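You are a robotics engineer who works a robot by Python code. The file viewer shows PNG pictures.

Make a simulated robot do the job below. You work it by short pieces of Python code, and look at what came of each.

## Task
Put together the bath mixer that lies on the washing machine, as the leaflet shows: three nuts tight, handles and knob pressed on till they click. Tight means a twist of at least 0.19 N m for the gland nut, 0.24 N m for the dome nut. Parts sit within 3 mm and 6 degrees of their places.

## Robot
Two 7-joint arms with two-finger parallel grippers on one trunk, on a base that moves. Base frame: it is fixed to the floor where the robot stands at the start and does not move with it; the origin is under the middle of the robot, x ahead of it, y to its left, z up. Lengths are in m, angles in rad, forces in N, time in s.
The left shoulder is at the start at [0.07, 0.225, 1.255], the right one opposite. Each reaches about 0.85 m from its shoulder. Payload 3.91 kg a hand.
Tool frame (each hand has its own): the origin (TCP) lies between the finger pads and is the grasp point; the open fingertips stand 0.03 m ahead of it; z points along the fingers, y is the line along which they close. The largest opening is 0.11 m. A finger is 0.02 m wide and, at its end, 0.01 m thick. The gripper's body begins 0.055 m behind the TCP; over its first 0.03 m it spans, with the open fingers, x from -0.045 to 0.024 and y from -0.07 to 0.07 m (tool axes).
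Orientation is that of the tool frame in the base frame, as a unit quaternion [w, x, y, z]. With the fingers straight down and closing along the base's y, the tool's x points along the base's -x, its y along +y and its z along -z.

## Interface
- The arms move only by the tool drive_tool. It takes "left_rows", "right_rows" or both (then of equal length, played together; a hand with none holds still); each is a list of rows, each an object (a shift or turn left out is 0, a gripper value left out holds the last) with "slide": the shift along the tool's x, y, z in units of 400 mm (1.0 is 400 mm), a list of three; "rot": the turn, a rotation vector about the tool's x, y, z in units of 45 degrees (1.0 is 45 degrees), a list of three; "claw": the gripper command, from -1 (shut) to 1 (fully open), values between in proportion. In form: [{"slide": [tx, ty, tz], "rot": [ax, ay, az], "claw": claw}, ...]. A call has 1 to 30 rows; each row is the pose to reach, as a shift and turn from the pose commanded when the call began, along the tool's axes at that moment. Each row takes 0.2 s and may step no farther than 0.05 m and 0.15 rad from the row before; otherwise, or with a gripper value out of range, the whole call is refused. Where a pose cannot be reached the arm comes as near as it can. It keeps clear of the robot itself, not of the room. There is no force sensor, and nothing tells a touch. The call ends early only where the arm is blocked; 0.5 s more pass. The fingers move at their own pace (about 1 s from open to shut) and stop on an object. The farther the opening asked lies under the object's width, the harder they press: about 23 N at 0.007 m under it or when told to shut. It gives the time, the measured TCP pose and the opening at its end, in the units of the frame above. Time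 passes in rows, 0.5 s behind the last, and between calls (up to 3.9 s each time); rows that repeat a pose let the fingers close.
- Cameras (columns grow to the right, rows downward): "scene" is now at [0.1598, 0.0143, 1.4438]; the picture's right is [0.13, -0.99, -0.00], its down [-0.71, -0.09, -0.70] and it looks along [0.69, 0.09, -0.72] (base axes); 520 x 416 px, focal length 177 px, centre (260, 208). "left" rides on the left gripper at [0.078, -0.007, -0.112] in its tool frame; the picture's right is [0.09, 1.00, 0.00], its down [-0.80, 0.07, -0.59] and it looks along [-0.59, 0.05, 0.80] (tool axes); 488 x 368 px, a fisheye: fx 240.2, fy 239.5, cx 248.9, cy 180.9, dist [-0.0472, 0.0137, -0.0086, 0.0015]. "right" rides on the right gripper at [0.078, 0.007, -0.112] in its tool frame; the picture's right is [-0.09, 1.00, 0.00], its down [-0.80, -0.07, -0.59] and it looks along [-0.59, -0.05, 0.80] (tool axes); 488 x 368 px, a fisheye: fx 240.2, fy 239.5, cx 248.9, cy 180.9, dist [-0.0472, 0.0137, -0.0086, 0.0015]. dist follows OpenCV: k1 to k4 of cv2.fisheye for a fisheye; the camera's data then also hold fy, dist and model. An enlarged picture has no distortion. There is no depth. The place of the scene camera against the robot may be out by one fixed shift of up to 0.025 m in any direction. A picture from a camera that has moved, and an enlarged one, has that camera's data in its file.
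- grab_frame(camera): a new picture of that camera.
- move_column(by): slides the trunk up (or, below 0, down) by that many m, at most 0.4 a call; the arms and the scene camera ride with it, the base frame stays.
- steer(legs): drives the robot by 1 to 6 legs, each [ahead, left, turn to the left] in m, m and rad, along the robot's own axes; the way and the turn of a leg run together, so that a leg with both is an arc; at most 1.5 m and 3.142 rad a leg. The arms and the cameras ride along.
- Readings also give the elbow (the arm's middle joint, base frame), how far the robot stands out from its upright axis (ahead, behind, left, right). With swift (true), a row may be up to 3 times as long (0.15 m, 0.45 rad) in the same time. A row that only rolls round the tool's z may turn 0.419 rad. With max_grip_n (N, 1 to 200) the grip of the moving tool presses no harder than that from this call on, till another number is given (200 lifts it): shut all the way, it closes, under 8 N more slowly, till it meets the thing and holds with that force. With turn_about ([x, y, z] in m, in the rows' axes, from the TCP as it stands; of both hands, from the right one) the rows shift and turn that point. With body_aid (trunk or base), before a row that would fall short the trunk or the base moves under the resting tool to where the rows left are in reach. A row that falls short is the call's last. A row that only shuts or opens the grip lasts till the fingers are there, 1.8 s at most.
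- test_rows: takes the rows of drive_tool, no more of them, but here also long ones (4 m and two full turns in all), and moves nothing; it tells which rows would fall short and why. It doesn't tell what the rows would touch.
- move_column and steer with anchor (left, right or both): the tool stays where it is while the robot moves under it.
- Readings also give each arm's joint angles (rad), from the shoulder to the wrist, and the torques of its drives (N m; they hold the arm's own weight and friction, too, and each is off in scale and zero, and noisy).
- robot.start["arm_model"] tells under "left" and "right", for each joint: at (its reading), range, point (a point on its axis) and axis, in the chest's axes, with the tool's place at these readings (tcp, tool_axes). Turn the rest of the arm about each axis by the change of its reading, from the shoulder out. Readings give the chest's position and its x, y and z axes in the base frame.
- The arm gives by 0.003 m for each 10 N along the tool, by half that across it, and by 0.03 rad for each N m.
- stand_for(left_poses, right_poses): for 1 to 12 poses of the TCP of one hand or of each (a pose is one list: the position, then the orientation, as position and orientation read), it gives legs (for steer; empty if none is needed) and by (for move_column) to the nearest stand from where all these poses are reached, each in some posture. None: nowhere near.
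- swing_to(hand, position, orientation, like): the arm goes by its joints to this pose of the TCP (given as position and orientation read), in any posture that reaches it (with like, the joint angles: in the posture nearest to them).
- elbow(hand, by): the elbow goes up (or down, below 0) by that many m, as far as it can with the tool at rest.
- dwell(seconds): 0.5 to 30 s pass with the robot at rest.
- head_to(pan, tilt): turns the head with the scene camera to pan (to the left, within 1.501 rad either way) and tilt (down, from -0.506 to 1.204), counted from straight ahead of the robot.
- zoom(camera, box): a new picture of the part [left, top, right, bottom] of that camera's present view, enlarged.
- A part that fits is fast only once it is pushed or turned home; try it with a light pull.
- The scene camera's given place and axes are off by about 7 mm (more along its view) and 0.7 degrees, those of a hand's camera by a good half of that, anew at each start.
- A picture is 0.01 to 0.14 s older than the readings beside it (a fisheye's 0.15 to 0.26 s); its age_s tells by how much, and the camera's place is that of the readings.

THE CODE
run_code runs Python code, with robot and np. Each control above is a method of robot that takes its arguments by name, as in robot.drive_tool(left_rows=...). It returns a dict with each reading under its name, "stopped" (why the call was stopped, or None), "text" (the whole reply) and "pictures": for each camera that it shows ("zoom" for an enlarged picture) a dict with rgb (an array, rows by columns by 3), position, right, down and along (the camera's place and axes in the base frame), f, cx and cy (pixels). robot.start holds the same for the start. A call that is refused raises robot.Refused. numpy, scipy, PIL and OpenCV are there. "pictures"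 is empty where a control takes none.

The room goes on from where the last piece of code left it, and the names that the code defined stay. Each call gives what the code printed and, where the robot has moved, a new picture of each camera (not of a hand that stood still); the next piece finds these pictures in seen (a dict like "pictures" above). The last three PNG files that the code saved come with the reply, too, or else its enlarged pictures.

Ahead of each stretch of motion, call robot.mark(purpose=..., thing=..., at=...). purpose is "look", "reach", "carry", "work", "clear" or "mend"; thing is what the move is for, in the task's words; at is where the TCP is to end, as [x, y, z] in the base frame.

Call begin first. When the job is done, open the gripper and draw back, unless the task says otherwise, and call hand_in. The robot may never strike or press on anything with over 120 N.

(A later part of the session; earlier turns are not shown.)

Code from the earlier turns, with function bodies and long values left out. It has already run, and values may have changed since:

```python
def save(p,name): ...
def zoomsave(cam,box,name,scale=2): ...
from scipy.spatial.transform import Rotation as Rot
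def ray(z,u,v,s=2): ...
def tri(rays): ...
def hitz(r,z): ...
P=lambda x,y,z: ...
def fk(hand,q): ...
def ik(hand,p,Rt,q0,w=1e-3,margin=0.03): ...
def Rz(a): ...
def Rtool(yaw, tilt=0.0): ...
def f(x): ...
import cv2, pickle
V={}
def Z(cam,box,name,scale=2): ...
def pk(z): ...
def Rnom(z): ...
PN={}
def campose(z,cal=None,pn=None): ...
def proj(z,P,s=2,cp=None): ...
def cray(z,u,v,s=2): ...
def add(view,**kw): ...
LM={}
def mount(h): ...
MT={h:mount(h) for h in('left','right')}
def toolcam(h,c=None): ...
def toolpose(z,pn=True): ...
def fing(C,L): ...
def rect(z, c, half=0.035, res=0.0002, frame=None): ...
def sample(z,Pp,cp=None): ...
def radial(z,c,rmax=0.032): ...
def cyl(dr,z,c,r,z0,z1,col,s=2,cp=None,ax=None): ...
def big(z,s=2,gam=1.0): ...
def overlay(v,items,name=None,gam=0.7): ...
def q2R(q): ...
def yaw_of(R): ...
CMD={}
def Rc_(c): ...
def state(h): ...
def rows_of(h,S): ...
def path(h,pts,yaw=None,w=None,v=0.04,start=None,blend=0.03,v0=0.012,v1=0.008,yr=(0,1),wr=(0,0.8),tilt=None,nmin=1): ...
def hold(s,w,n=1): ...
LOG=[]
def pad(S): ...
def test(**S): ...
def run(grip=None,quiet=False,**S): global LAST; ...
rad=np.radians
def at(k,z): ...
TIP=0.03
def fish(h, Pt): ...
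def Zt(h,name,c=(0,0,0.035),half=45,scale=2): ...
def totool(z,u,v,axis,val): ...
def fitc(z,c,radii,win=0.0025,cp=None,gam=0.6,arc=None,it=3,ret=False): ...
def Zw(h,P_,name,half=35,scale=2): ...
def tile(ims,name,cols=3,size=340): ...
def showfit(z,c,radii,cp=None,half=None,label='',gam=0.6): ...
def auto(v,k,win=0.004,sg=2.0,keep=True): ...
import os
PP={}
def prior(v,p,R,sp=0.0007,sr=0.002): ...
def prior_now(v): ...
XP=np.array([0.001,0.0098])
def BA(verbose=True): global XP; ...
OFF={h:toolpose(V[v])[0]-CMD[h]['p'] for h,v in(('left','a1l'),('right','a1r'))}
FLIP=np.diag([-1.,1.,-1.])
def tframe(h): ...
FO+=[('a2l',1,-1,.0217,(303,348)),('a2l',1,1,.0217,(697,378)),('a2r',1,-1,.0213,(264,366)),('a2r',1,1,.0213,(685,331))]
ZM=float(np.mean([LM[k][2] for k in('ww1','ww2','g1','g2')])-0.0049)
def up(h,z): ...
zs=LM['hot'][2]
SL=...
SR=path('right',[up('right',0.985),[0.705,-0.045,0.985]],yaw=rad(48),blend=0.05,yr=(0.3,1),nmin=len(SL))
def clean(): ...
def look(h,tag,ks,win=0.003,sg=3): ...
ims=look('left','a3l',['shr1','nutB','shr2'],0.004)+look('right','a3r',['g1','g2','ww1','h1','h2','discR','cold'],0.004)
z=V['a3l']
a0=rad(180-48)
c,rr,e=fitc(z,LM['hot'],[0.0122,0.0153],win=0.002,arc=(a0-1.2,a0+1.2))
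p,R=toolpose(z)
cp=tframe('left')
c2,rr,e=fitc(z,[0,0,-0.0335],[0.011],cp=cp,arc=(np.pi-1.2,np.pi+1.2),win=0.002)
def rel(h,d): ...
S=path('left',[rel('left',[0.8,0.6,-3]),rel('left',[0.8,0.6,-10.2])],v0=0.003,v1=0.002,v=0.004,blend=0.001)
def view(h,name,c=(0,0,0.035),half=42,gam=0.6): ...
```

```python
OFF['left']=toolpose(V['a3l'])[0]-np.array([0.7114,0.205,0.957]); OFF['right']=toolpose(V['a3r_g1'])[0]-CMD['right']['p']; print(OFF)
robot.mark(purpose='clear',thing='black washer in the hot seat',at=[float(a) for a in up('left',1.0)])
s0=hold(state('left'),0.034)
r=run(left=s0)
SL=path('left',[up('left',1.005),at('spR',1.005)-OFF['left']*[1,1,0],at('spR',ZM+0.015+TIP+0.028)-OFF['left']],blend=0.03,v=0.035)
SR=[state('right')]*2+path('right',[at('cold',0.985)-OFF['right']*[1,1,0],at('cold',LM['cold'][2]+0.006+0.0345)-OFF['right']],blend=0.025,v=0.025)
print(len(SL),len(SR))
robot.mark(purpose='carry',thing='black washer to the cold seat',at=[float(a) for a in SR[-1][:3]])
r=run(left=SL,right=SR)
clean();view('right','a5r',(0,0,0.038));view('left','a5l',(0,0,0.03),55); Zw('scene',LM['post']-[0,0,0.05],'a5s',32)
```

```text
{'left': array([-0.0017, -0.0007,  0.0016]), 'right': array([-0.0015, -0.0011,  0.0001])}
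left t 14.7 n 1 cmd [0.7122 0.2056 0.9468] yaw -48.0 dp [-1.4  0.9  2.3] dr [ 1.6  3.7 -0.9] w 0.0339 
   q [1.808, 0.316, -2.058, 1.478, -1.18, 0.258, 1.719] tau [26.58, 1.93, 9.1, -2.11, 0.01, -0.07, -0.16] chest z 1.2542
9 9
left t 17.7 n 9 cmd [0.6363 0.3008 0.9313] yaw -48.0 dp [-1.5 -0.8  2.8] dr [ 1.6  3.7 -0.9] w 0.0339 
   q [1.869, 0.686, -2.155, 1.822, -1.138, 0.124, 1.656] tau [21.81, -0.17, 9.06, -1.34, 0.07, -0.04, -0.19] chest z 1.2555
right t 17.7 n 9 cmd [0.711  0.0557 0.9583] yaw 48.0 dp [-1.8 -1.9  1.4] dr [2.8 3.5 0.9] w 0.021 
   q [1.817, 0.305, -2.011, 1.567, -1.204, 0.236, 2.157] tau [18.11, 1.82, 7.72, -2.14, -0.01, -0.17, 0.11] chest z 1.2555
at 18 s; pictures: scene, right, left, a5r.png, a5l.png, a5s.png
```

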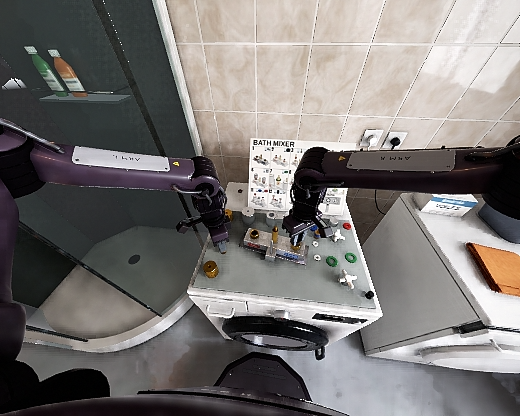

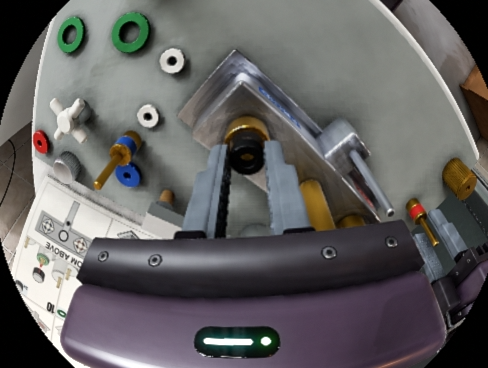

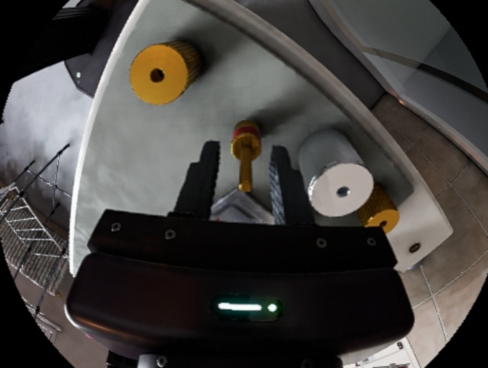

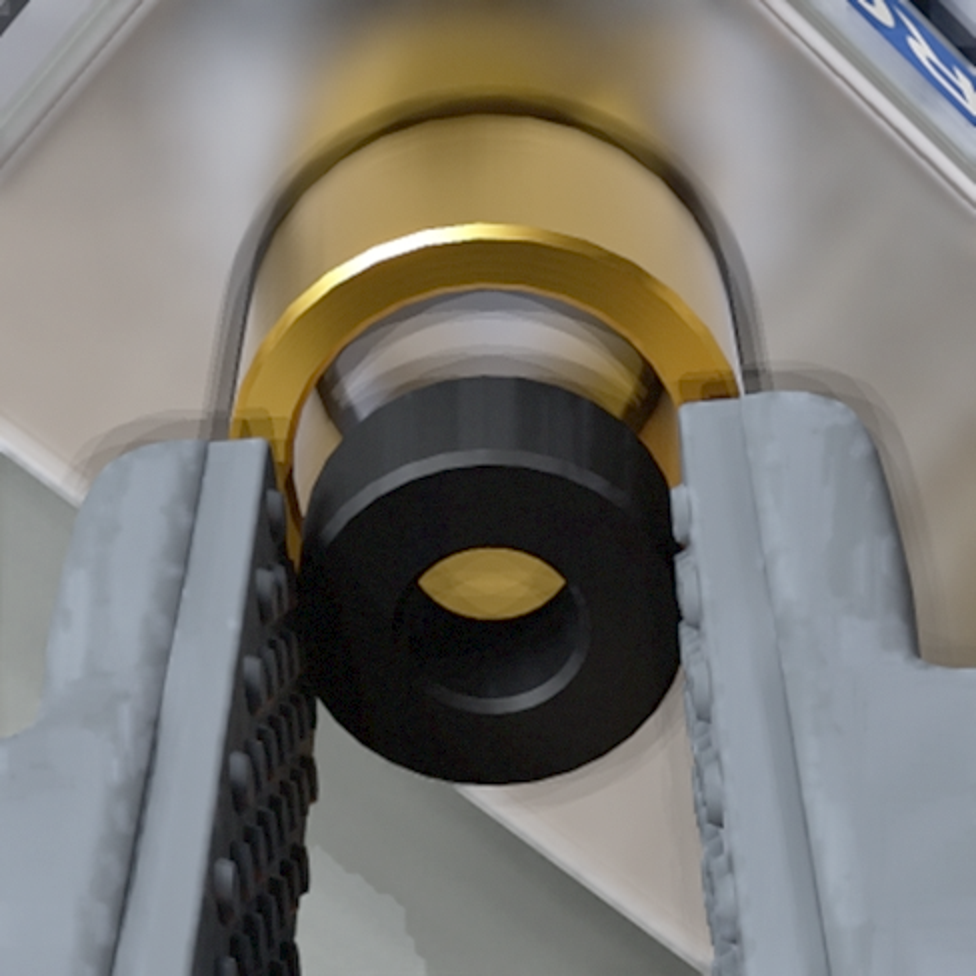

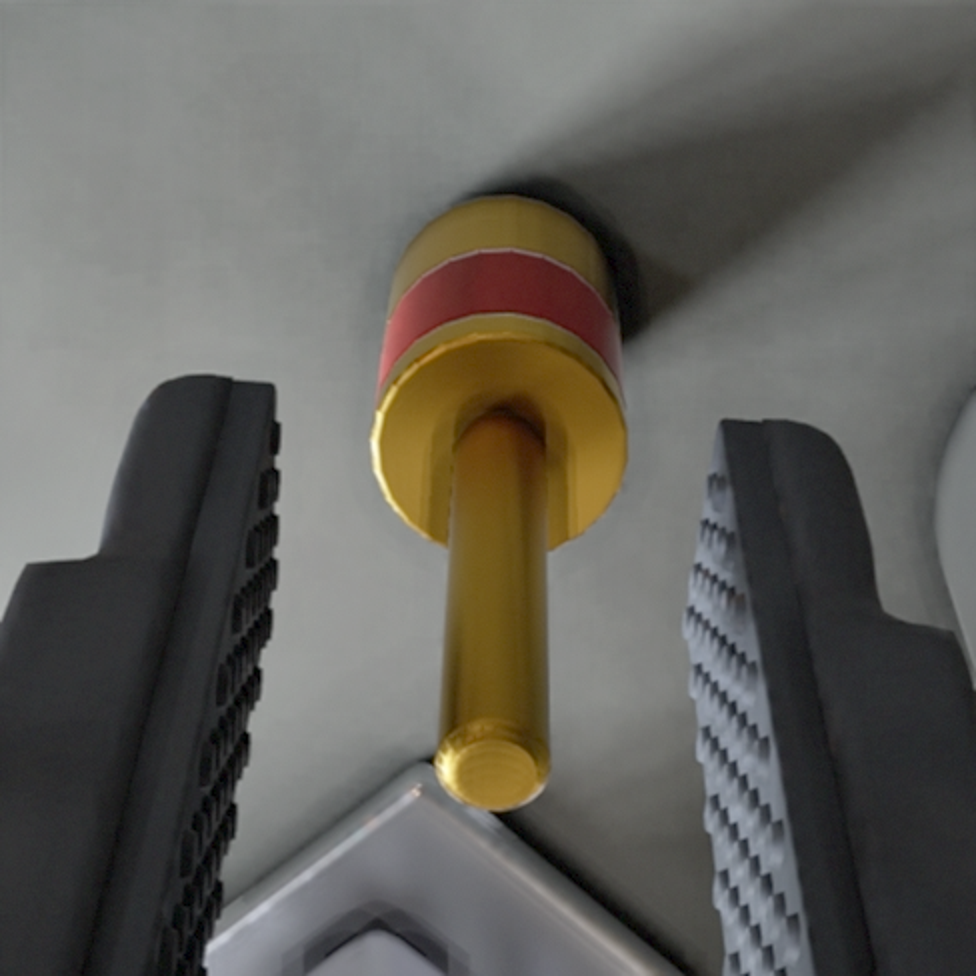

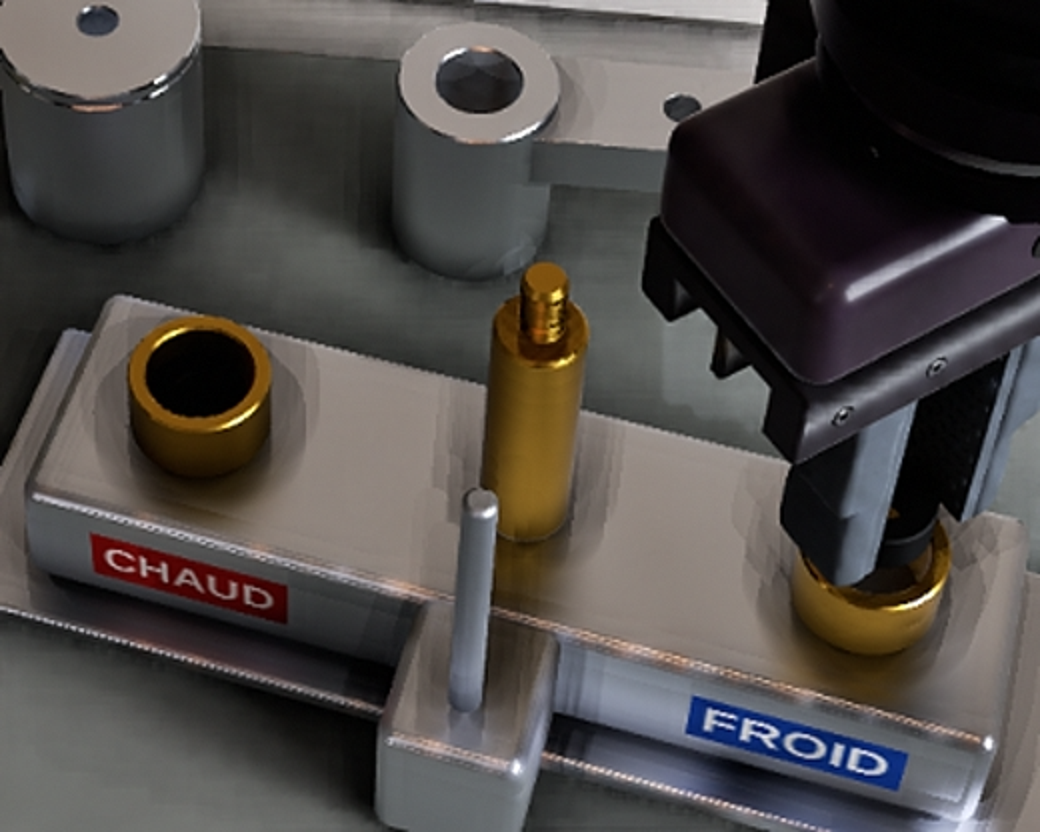

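```python
for v,uv in [('a5l',(275,384)),('a5l',(721,420))]: print(v,totool(V[v],*uv,2,0.03)*1e3)
FO+=[('a5l',1,-1,.0339,(275,384)),('a5l',1,1,.0339,(721,420))]
FO[:]=[f for f in FO if f[0] not in('a1l','a1r')]
ims=look('left','a5l',['nutA','shr1'],0.004)+look('right','a5r',['g1','g2','ww1','ww2','discB'],0.004)
add('a5l',spR=(495,771,3))
BA(1)
def seatfit(v,k):
    z=V[v]; a0=np.pi+CMD[z['cam']]['yaw']
    c,rr,e=fitc(z,LM[k],[0.012,0.0152],win=0.002,arc=(a0-1.2,a0+1.2)); print(k,'seen-map',(c-LM[k])*1e3,rr*2e3,round(e*1e3,2))
    ims.append(showfit(z,c,rr)); return c
def inhand(v,zt,radii,arc=None,win=0.002,c0=(0,0)):
    z=V[v];cp=tframe(z['cam']); c2,rr,e=fitc(z,[c0[0],c0[1],zt],radii,cp=cp,arc=arc,win=win); print('in hand',c2*1e3,rr*2e3,round(e*1e3,2)); ims.append(showfit(z,c2,rr,cp=cp))
    p,R=toolpose(z); return p+R@FLIP@c2
NEAR=(np.pi-1.2,np.pi+1.2)
c=seatfit('a5r','cold'); b=inhand('a5r',-0.0337,[0.011],NEAR); print('washer-seat',(b-c)*1e3)
for v in('a5l','a5r'): p,R=toolpose(V[v]); print(v,p,R[:,2],(p-CMD[V[v]['cam']]['p'])*1e3)
print(LM['spR'],LM['hot'],LM['cold'],LM['ww1'],LM['g1'])
clean();tile(ims,'fits',4,260)
```

```text
a5l [  9.6899 -17.8832  30.    ]
a5l [ 9.5791 17.908  30.    ]
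a5l_nutA nutA d [ 0.13 -0.18  0.  ] dia [ 9.71 39.65] err 0.09
a5l_shr1 shr1 d [-2.08 -0.53  0.  ] dia [ 9.42 50.22] err 0.05
a5r_g1 g1 d [-2.4   0.75  0.  ] dia [21.35 36.64] err 0.1
a5r_g2 g2 d [-2.97  1.51  0.  ] dia [21.28 36.57] err 0.11
a5r_ww1 ww1 d [-2.44  0.18  0.  ] dia [ 8.47 21.75] err 0.05
a5r_ww2 ww2 d [-3.37 -0.06  0.  ] dia [ 8.58 21.65] err 0.05
a5r_discB discB d [-4.12 -0.6   0.  ] dia [ 8.74 31.5 ] err 0.06
cost 63.635757495557755 357 XP [0.9341 9.6987] [0.0817 0.0772]
left [ 2.28 -3.72 -3.76  2.24  0.46  1.61] [0.29 0.32 0.42 1.88 1.61 1.31]
right [ 0.89 -6.74  8.6  -6.78  0.96  3.99] [0.26 0.31 0.38 1.89 1.51 1.17]
scene [-0.23 13.7   0.37  3.   -3.7  -0.25] [1.49 1.39 0.85 2.16 2.21 1.48]
cold seen-map [-0.4157 -0.6056  0.    ] [23.2357 28.8264] 0.1
in hand [  0.3541   0.0532 -33.7   ] [21.9925] 0.04
washer-seat [0.8046 0.9917 7.9685]
a5l [0.6344 0.3007 0.9325] [-0.0017  0.0005 -1.    ] [-1.9041 -0.1761  1.2385]
a5r [0.7099 0.0545 0.9592] [-0.0023  0.0023 -1.    ] [-1.0567 -1.1632  0.8431]
[0.6355 0.3005 0.9369] [0.7094 0.2047 0.9172] [0.7096 0.0545 0.9175] [ 0.711  -0.0286  0.8642] [ 0.712  -0.0789  0.8645]
at 18 s; pictures: fits.png
```

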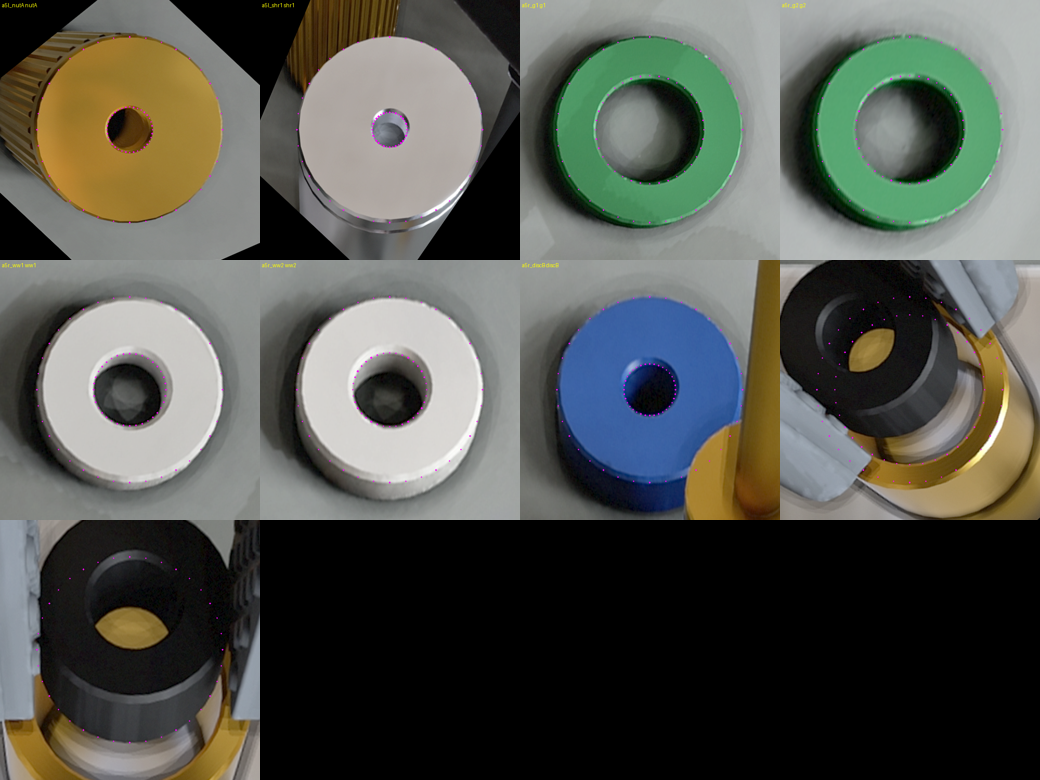

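```python
def fitc(z,c,radii,win=0.0025,cp=None,gam=0.6,arc=None,it=3,fixr=None):
    c=np.array(c,float); a=np.linspace(0,2*np.pi,180,endpoint=False) if arc is None else np.linspace(arc[0],arc[1],120)
    if fixr is None: fixr=arc is not None
    img=255*(np.asarray(z['rgb']).astype(np.float32)/255)**gam; img=cv2.GaussianBlur(img,(0,0),0.7); radii=list(radii)
    cp=cp if cp is not None else campose(z)
    def smp(Pp):
        uv=proj(z,Pp,s=1,cp=cp).astype(np.float32); return cv2.remap(img,uv[...,0],uv[...,1],cv2.INTER_LINEAR,borderMode=cv2.BORDER_REPLICATE)
    def grad(c,r,dr):
        Pp=np.stack([c[0]+np.outer(np.cos(a),r+dr),c[1]+np.outer(np.sin(a),r+dr),np.full((len(a),len(dr)),c[2])],-1)
        return np.linalg.norm(np.gradient(smp(Pp),axis=1),axis=2)
    best=(-1,c); g=np.arange(-win,win+1e-9,max(0.0002,win/12))
    for dx in g:
        for dy in g:
            cc=c+[dx,dy,0]; sc=sum(np.sqrt(grad(cc,r,np.array([-1.5e-4,0,1.5e-4]))[:,1]).mean() for r in radii)
            if sc>best[0]: best=(sc,cc)
    c=best[1].copy(); wd=4e-4 if fixr else 7e-4; dr=np.arange(-wd,wd+1e-6,4e-5)
    for _ in range(it):
        A=[];b=[];w=[]
        for j,r in enumerate(radii):
            G=grad(c,r,dr)*np.exp(-(dr/1e-3)**2); i=G.argmax(1); e=np.zeros((len(a),0 if fixr else len(radii)))
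            if not fixr: e[:,j]=1
            A.append(np.c_[np.cos(a),np.sin(a),e]);b.append(dr[i]);w.append(np.minimum(G.max(1)/(np.median(G.max(1))+1e-6),1.3)*((i>0)&(i<len(dr)-1)))
        A=np.vstack(A);b=np.concatenate(b);w0=np.concatenate(w);w=w0.copy()
        for _ in range(8):
            x=np.linalg.lstsq(A*w[:,None],b*w,rcond=None)[0]; w=w0/np.sqrt(1+((A@x-b)/1.2e-4)**2)
        c[:2]+=x[:2]
        if not fixr: radii=[r+d for r,d in zip(radii,x[2:])]
    return c,np.array(radii),float(np.median(np.abs(A@x-b)))
ims=[]
c=seatfit('a5r','cold'); b=inhand('a5r',-0.0337,[0.011],NEAR); print('washer-seat',(b-c)*1e3)
z=V['a5r']; a0=np.pi+CMD['right']['yaw']
c3,rr,e=fitc(z,LM['cold']-[0,0,0.018],[0.016],win=0.002,arc=(a0-1.2,a0+1.2)); print((c3-LM['cold'])*1e3,e); ims.append(showfit(z,c3,rr))
ZM=0.8595
clean();tile(ims,'fits',3,350)
```

```text
cold seen-map [0.0825 0.0351 0.    ] [24.  30.4] 0.04
in hand [  0.3572   0.0584 -33.7   ] [22.] 0.0
washer-seat [0.3047 0.3568 7.9686]
[  0.4638   0.3649 -18.    ] 3.6853231629230134e-05
at 18 s; pictures: fits.png
```

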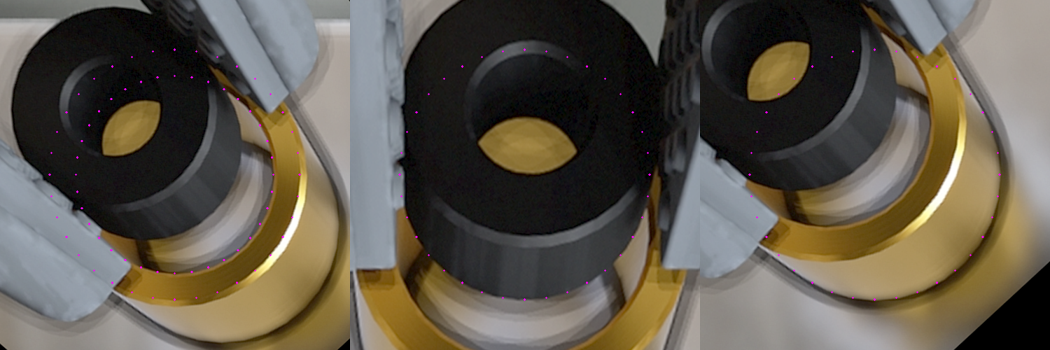

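```python
SR=path('right',[rel('right',[-0.3,-0.35,-3]),rel('right',[-0.3,-0.35,-10.7])],v0=0.003,v1=0.002,v=0.004,blend=0.001)
SL=path('left',[rel('left',[1.1,-0.2,-28])],v0=0.006,v1=0.004); SL=pad(dict(a=SL,b=SR))['a']; SL+=hold(SL[-1],0.0)
robot.mark(purpose='carry',thing='black washer into the cold seat; red spindle',at=[float(a) for a in SR[-1][:3]])
r=run(left=SL,right=SR,grip=12)
clean();view('right','a6r');view('left','a6l',(0,0,0.015),55)
```

```text
left t 20.1 n 5 cmd [0.6374 0.3006 0.9033] yaw -48.0 dp [-1.8 -1.9  1.3] dr [-1.8  0.8 -2.8] w 0.0222 
   q [1.801, 0.672, -2.168, 1.787, -1.089, 0.077, 1.642] tau [23.85, 0.93, 8.84, -0.89, 0.02, -0.17, -0.13] chest z 1.2555
right t 20.1 n 5 cmd [0.7107 0.0553 0.9476] yaw 48.0 dp [-2.5 -1.6  1.1] dr [2.8 3.5 0.9] w 0.0212 
   q [1.796, 0.302, -2.018, 1.56, -1.19, 0.218, 2.155] tau [18.23, 1.95, 7.95, -2.27, 0.0, -0.14, 0.07] chest z 1.2555
at 20 s; pictures: scene, right, left, a6r.png, a6l.png
```

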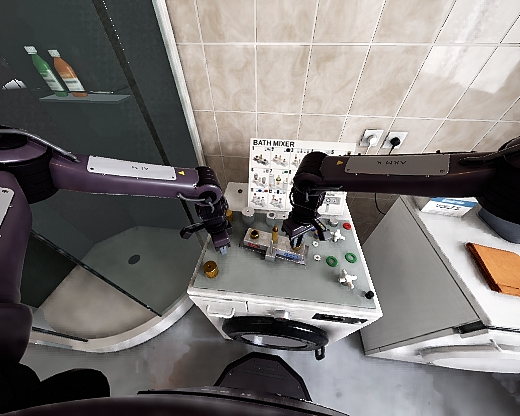

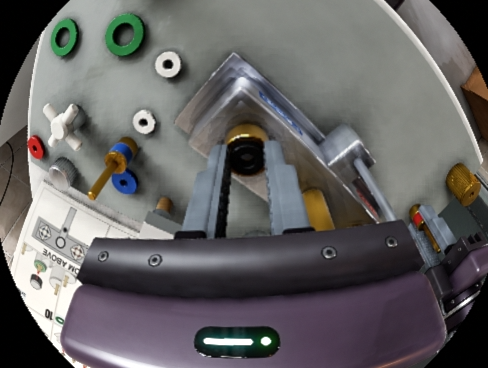

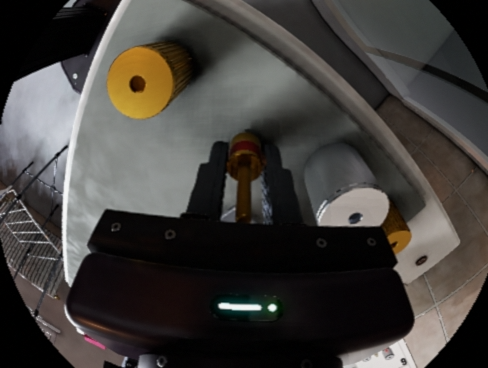

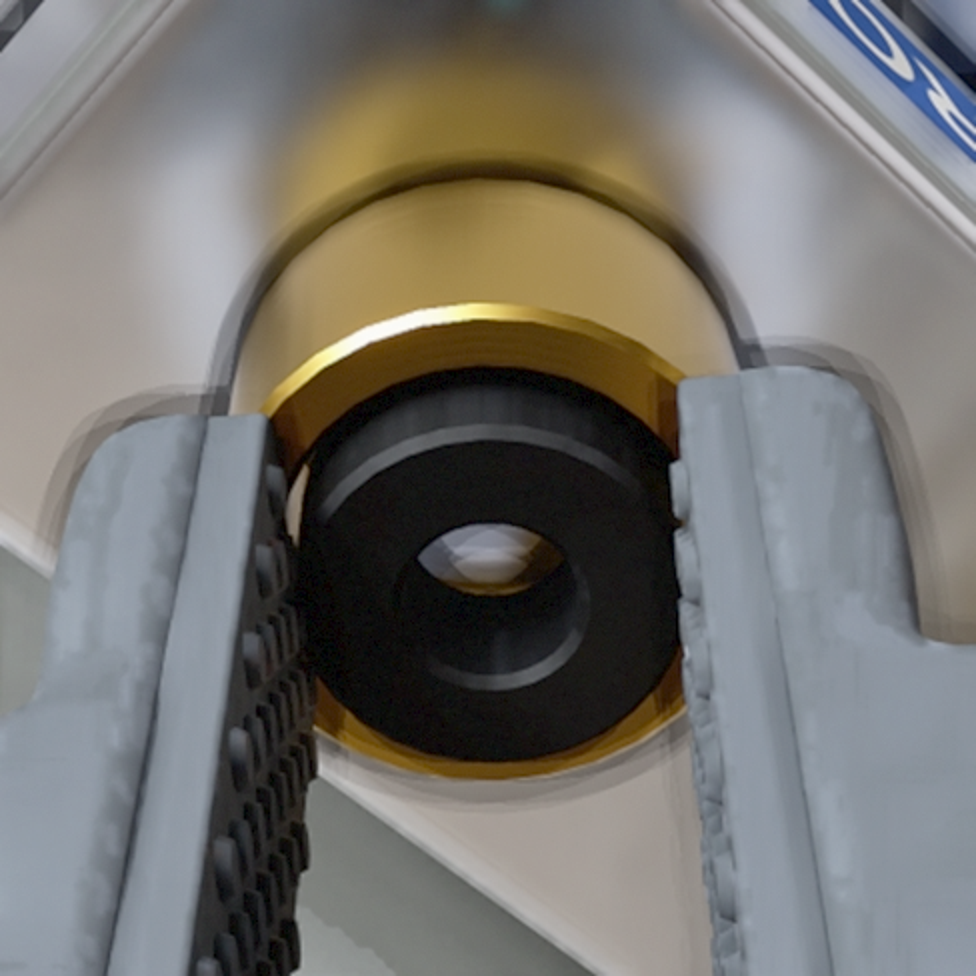

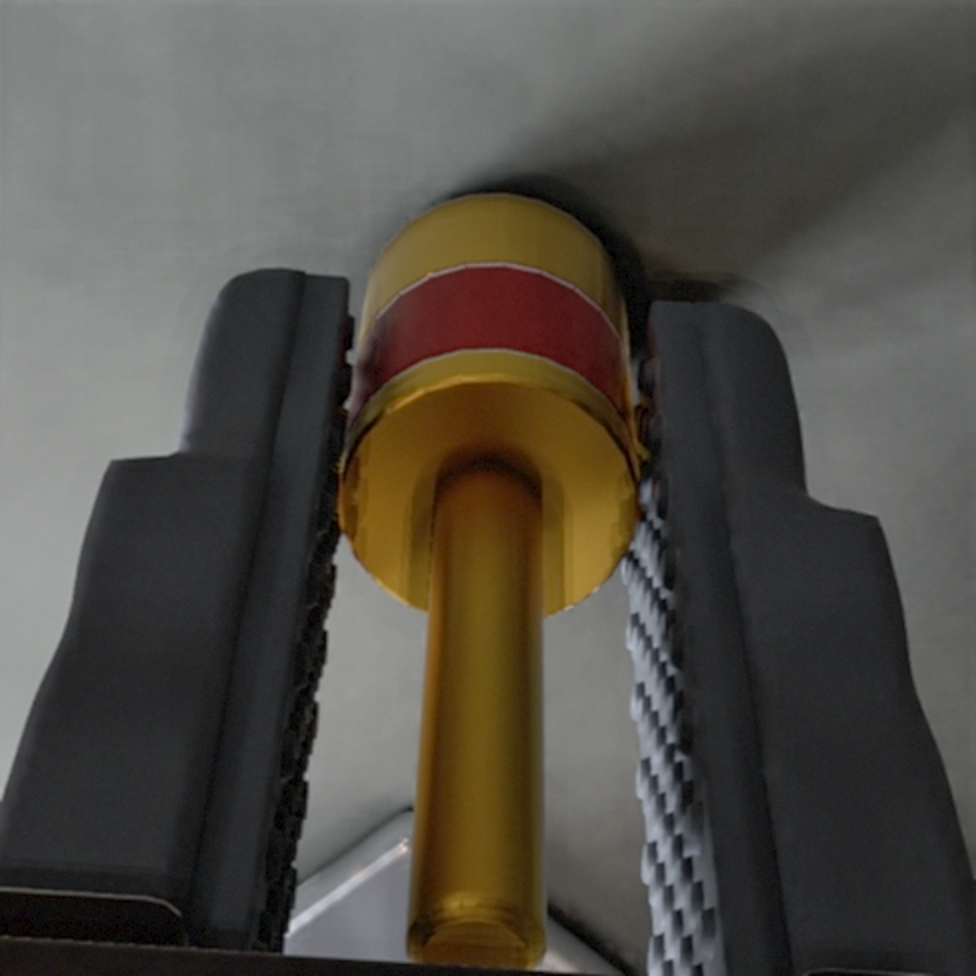

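```python
for k,pts in(('h2',[(470,637),(530,739),(435,790),(376,688)]),('h1',[(428,62),(385,242),(252,168)])):
    for uv in pts:
        p=hitz(cray(V['r1a'],*uv),LM[k][2]-0.006); d=p-LM[k]; print(k,p,round(np.hypot(*d[:2])*1e3,1),round(np.degrees(np.arctan2(d[1],d[0])),1))
OFF['left']=np.array([-0.0019,-0.0004,0.0013]); OFF['right']=np.array([-0.0011,-0.0011,0.0008])
robot.mark(purpose='clear',thing='black washer in the cold seat',at=[float(a) for a in up('right',0.99)])
r=run(right=hold(state('right'),0.034))
SR=path('right',[up('right',1.0),at('spB',1.0)-OFF['right']*[1,1,0],at('spB',ZM+0.015+TIP+0.022)-OFF['right']],yaw=rad(65),yr=(0.2,0.7),blend=0.03,v=0.035)
SL=path('left',[up('left',0.995),at('hot',0.995)-OFF['left']*[1,1,0],at('hot',LM['hot'][2]+0.005+0.045)-OFF['left']],blend=0.025,v=0.03)
print(len(SL),len(SR))
robot.mark(purpose='carry',thing='red spindle to the hot seat',at=[float(a) for a in SL[-1][:3]])
r=run(left=SL,right=SR)
clean();view('right','a7r',(0,0,0.03),55);view('left','a7l',(0,0,0.042),42); Zw('scene',LM['post']-[0,0,0.05],'a7s',32)
```

```text
h2 [ 0.7821 -0.0806  0.8898] 28.3 168.1
h2 [ 0.8159 -0.0577  0.8898] 29.4 77.9
h2 [ 0.8381 -0.093   0.8898] 29.1 -13.0
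h2 [ 0.8021 -0.1142  0.8898] 28.8 -105.4
h1 [ 0.6372 -0.0946  0.8892] 28.0 116.3
h1 [ 0.6761 -0.1073  0.8892] 29.2 25.0
h1 [ 0.6628 -0.1444  0.8892] 28.0 -61.9
right t 20.8 n 1 cmd [0.7107 0.0553 0.9476] yaw 48.0 dp [-2.1 -1.8  1.5] dr [2.  5.3 0.9] w 0.0339 
   q [1.796, 0.302, -2.018, 1.559, -1.192, 0.222, 2.155] tau [18.39, 1.4, 7.75, -1.95, -0.05, -0.2, 0.07] chest z 1.2555
10 9
left t 23.3 n 10 cmd [0.7113 0.2051 0.9659] yaw -48.0 dp [-2.8 -0.5  0.6] dr [ 1.8 -0.8 -2.8] w 0.0223 
   q [1.857, 0.321, -2.059, 1.51, -1.189, 0.288, 1.74] tau [26.46, 1.47, 9.45, -2.68, 0.04, -0.11, -0.21] chest z 1.253
right t 23.3 n 10 cmd [ 0.8035 -0.0168  0.9257] yaw 65.0 dp [-3.  -1.6  0.3] dr [-2.1  3.4  1.6] w 0.0339 
   q [1.794, 0.323, -2.201, 1.271, -1.093, 0.361, 1.573] tau [19.78, 1.4, 6.53, -3.22, 0.05, -0.23, 0.13] chest z 1.253
at 23 s; pictures: scene, right, left, a7r.png, a7l.png, a7s.png
```

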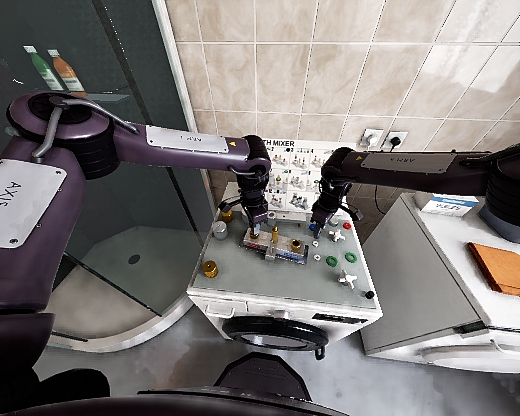

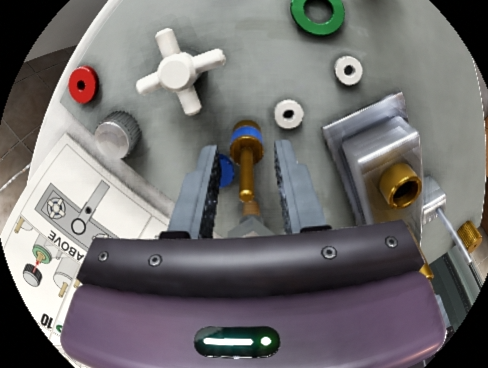

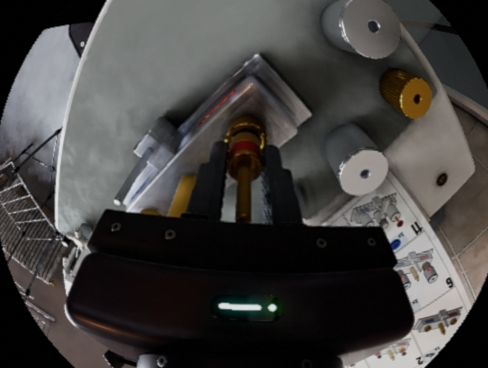

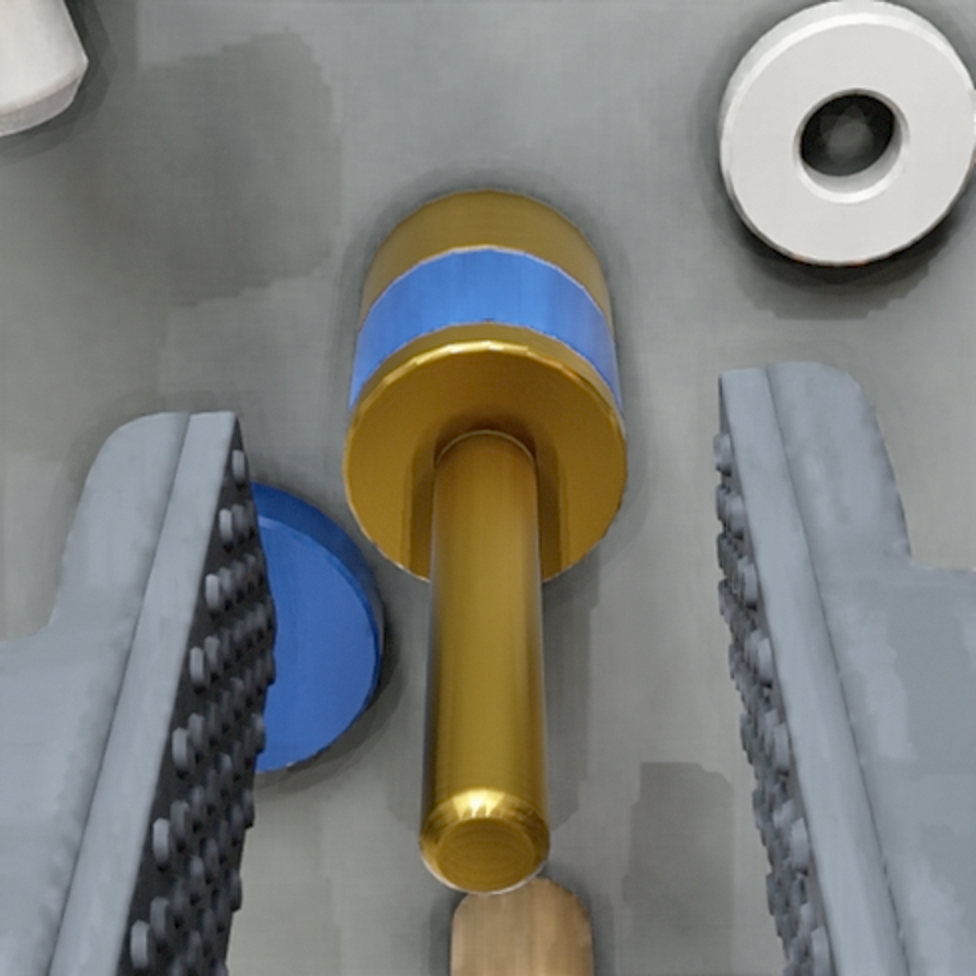

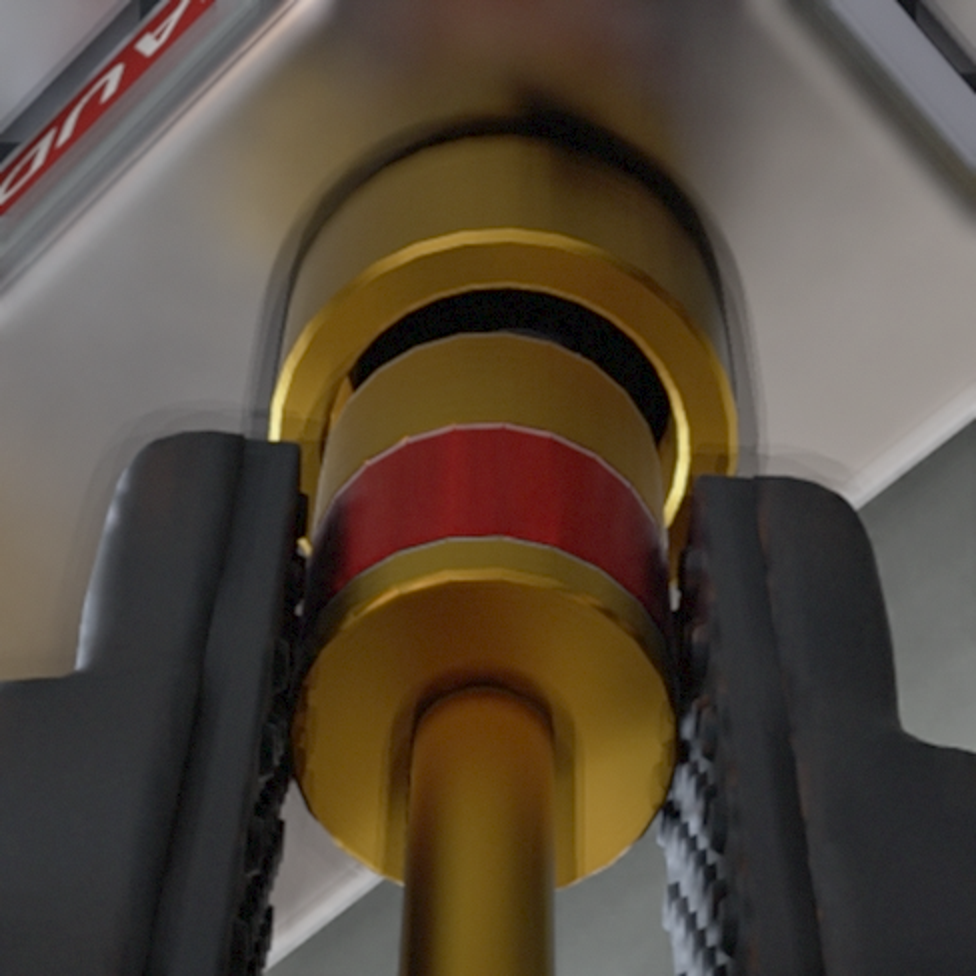

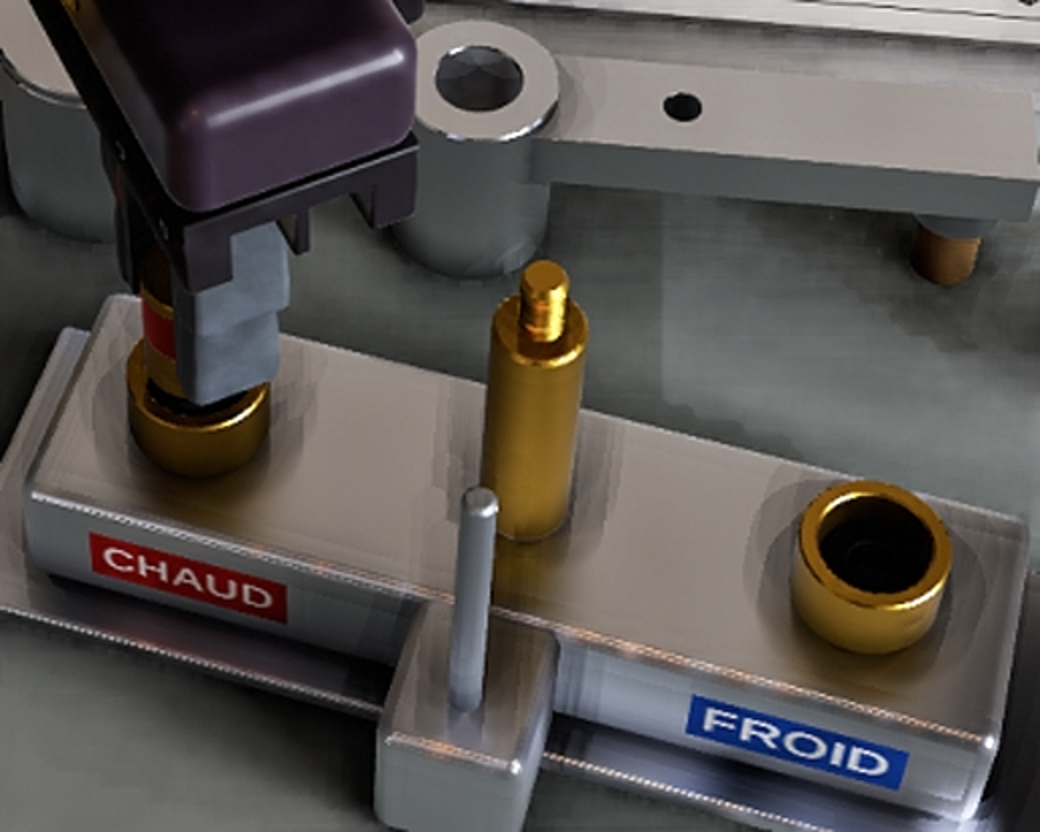

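```python
def setpose(z,p,R):
    t,Rm=MT[z['cam']]; Rn=R@Rm@Rnom(z).T
    PN[pk(z)]=np.r_[p+R@t-z['position'],Rot.from_matrix(Rn).as_rotvec()]
def prior_now(v):
    h=V[v]['cam']; PP.pop(pk(V[v]),None); l=[a for a in LOG if a[0]==h][-1]
    prior(v,l[2],l[3],0.0008,0.003); prior(v,CMD[h]['p']+OFF[h],Rc_(CMD[h]),0.0008,0.003)
    setpose(V[v],0.6*(CMD[h]['p']+OFF[h])+0.4*l[2],Rc_(CMD[h]))
def look(h,tag,ks,win=0.003,sg=3):
    ims=[]
    for k in ks:
        n=tag+'_'+k; Zw(h,LM[k],n,36,1); os.remove(n+'.png')
        if pk(V[n]) not in PP: prior_now(n)
        ims.append(auto(n,k,win=win,sg=sg))
    return ims
def where(v):
    h=V[v]['cam']; p,R=toolpose(V[v]); print(v,'tcp',p,'z axis',R[:,2],'yaw',round(np.degrees(yaw_of(R)),2),'off',np.round((p-CMD[h]['p'])*1e3,2)); return p,R
FO+=[('a7r',1,-1,.0339,(234,411)),('a7r',1,1,.0339,(720,372))]
ims=look('left','a7l',['nutB','shr1','shr2'])+look('right','a7r',['g1','h2','ww1','ww2','discR','cold'])
add('a7r',spB=(485,854,3))
BA(1)
c=seatfit('a7l','hot'); b=inhand('a7l',-0.0445,[0.011],NEAR); t=inhand('a7l',-0.0445+0.032,[0.011],(-1.4,1.4)); print('spindle-seat',(b-c)*1e3,(t-c)*1e3)
where('a7l');p,R=where('a7r');print(LM['spB'],LM['hot'],LM['cold'],XP)
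clean();tile(ims,'fits',4,260)
```

```text
a7l_nutB nutB d [-0.8   0.36  0.  ] dia [ 8.97 40.56] err 0.09
a7l_shr1 shr1 d [-0.68  0.26  0.  ] dia [ 9.41 50.73] err 0.06
a7l_shr2 shr2 d [-0.9  0.4  0. ] dia [ 9.51 50.79] err 0.06
a7r_g1 g1 d [-0.05  0.42  0.  ] dia [21.28 36.92] err 0.09
a7r_h2 h2 d [-0.64  0.11  0.  ] dia [17.8] err 0.06
a7r_ww1 ww1 d [ 0.07 -0.    0.  ] dia [ 8.34 21.72] err 0.11
a7r_ww2 ww2 d [-0.49 -0.01  0.  ] dia [ 8.59 21.78] err 0.05
a7r_discR discR d [-2.03  0.6   0.  ] dia [ 8.8  31.69] err 0.06
a7r_cold cold d [ 0.32 -1.17  0.  ] dia [23.47 31.59] err 0.07
cost 72.55691929192187 405 XP [0.9434 9.6972] [0.0753 0.0756]
left [ 2.24 -3.6  -3.76  2.97  0.68  1.91] [0.28 0.31 0.4  1.83 1.54 1.29]
right [ 0.87 -6.56  8.59 -5.62  1.1   3.91] [0.24 0.28 0.37 1.73 1.42 1.13]
scene [-0.03 13.13  0.3   1.87 -4.12 -0.06] [1.48 1.36 0.84 2.08 2.16 1.45]
hot seen-map [0.5709 0.3049 0.    ] [24.  30.4] 0.04
in hand [ -0.4232  -0.0137 -44.5   ] [22.] 0.08
in hand [ -0.7513  -0.1693 -12.5   ] [22.] 0.11
spindle-seat [-0.8227 -0.3213  5.2497] [-1.2076 -0.1694 37.2491]
a7l tcp [0.7092 0.2045 0.9668] z axis [ 0.0016 -0.0004 -1.    ] yaw -48.07 off [-2.15 -0.64  0.92]
a7r tcp [ 0.8019 -0.0182  0.9269] z axis [-0.0031 -0.002  -1.    ] yaw 65.11 off [-1.66 -1.4   1.15]
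[ 0.8022 -0.0178  0.9368] [0.7092 0.2048 0.9171] [0.7095 0.0545 0.9171] [0.0009 0.0097]
at 23 s; pictures: fits.png
```

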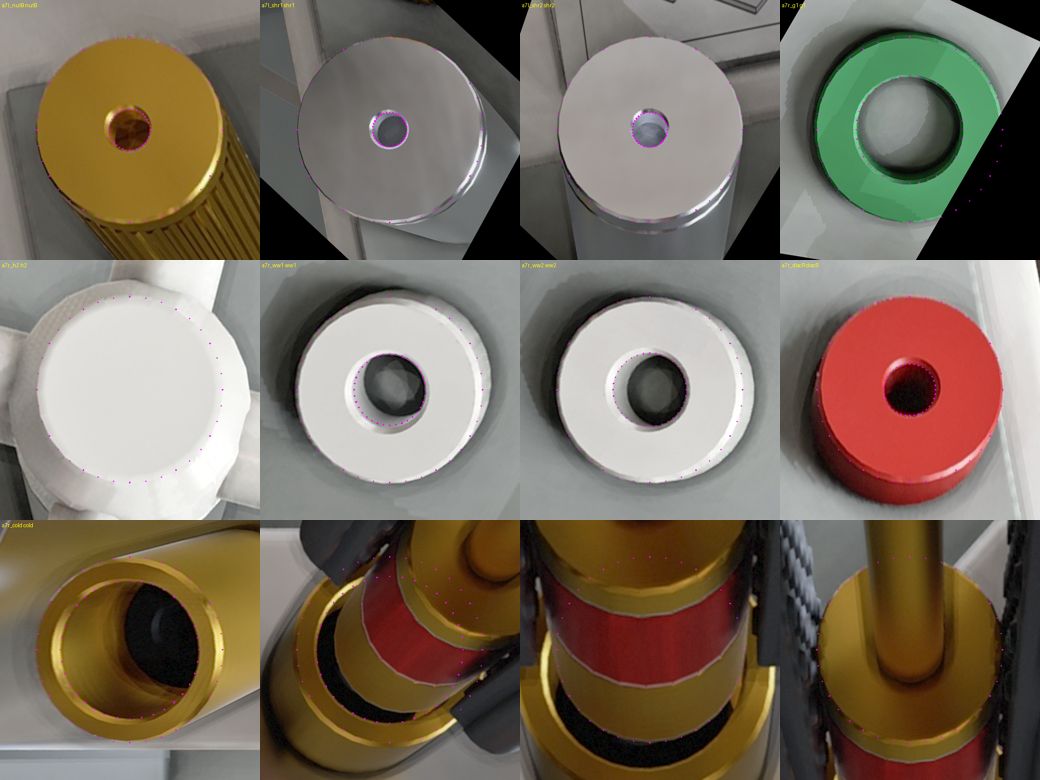

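```python
SL=path('left',[rel('left',[0.8,0.35,-2.5]),rel('left',[0.8,0.35,-14.0])],v0=0.0025,v1=0.002,v=0.004,blend=0.001)
SR=path('right',[rel('right',[0.3,0.4,-22.4])],v0=0.006,v1=0.004); SR=pad(dict(a=SL,b=SR))['b']; SR+=hold(SR[-1],0.0)
robot.mark(purpose='carry',thing='red spindle into the hot seat; blue spindle',at=[float(a) for a in SL[-1][:3]])
r=run(left=SL,right=SR,grip=12)
clean();view('left','a8l',(0,0,0.035),42);view('right','a8r',(0,0,0.02),55)
ims=[];prior_now('a8l');inhand('a8l',-0.0445+0.032,[0.011],(-1.4,1.4));
```

```text
left t 26.3 n 6 cmd [0.7121 0.2054 0.9519] yaw -48.0 dp [-3.3 -2.9  3.2] dr [ 1.8 -0.8 -2.8] w 0.0223 
   q [1.831, 0.318, -2.066, 1.497, -1.173, 0.269, 1.735] tau [25.57, 1.94, 8.49, -1.98, -0.07, -0.09, -0.14] chest z 1.253
right t 26.3 n 6 cmd [ 0.8038 -0.0164  0.9033] yaw 65.0 dp [-1.3 -1.6  1.7] dr [0.6 2.8 3.3] w 0.0221 
   q [1.744, 0.312, -2.204, 1.241, -1.063, 0.335, 1.567] tau [19.87, 0.25, 6.75, -3.34, 0.05, -0.05, 0.05] chest z 1.253
in hand [ -0.6737  -0.1253 -12.5   ] [22.] 0.12
at 26 s; pictures: scene, right, left, a8l.png, a8r.png
```

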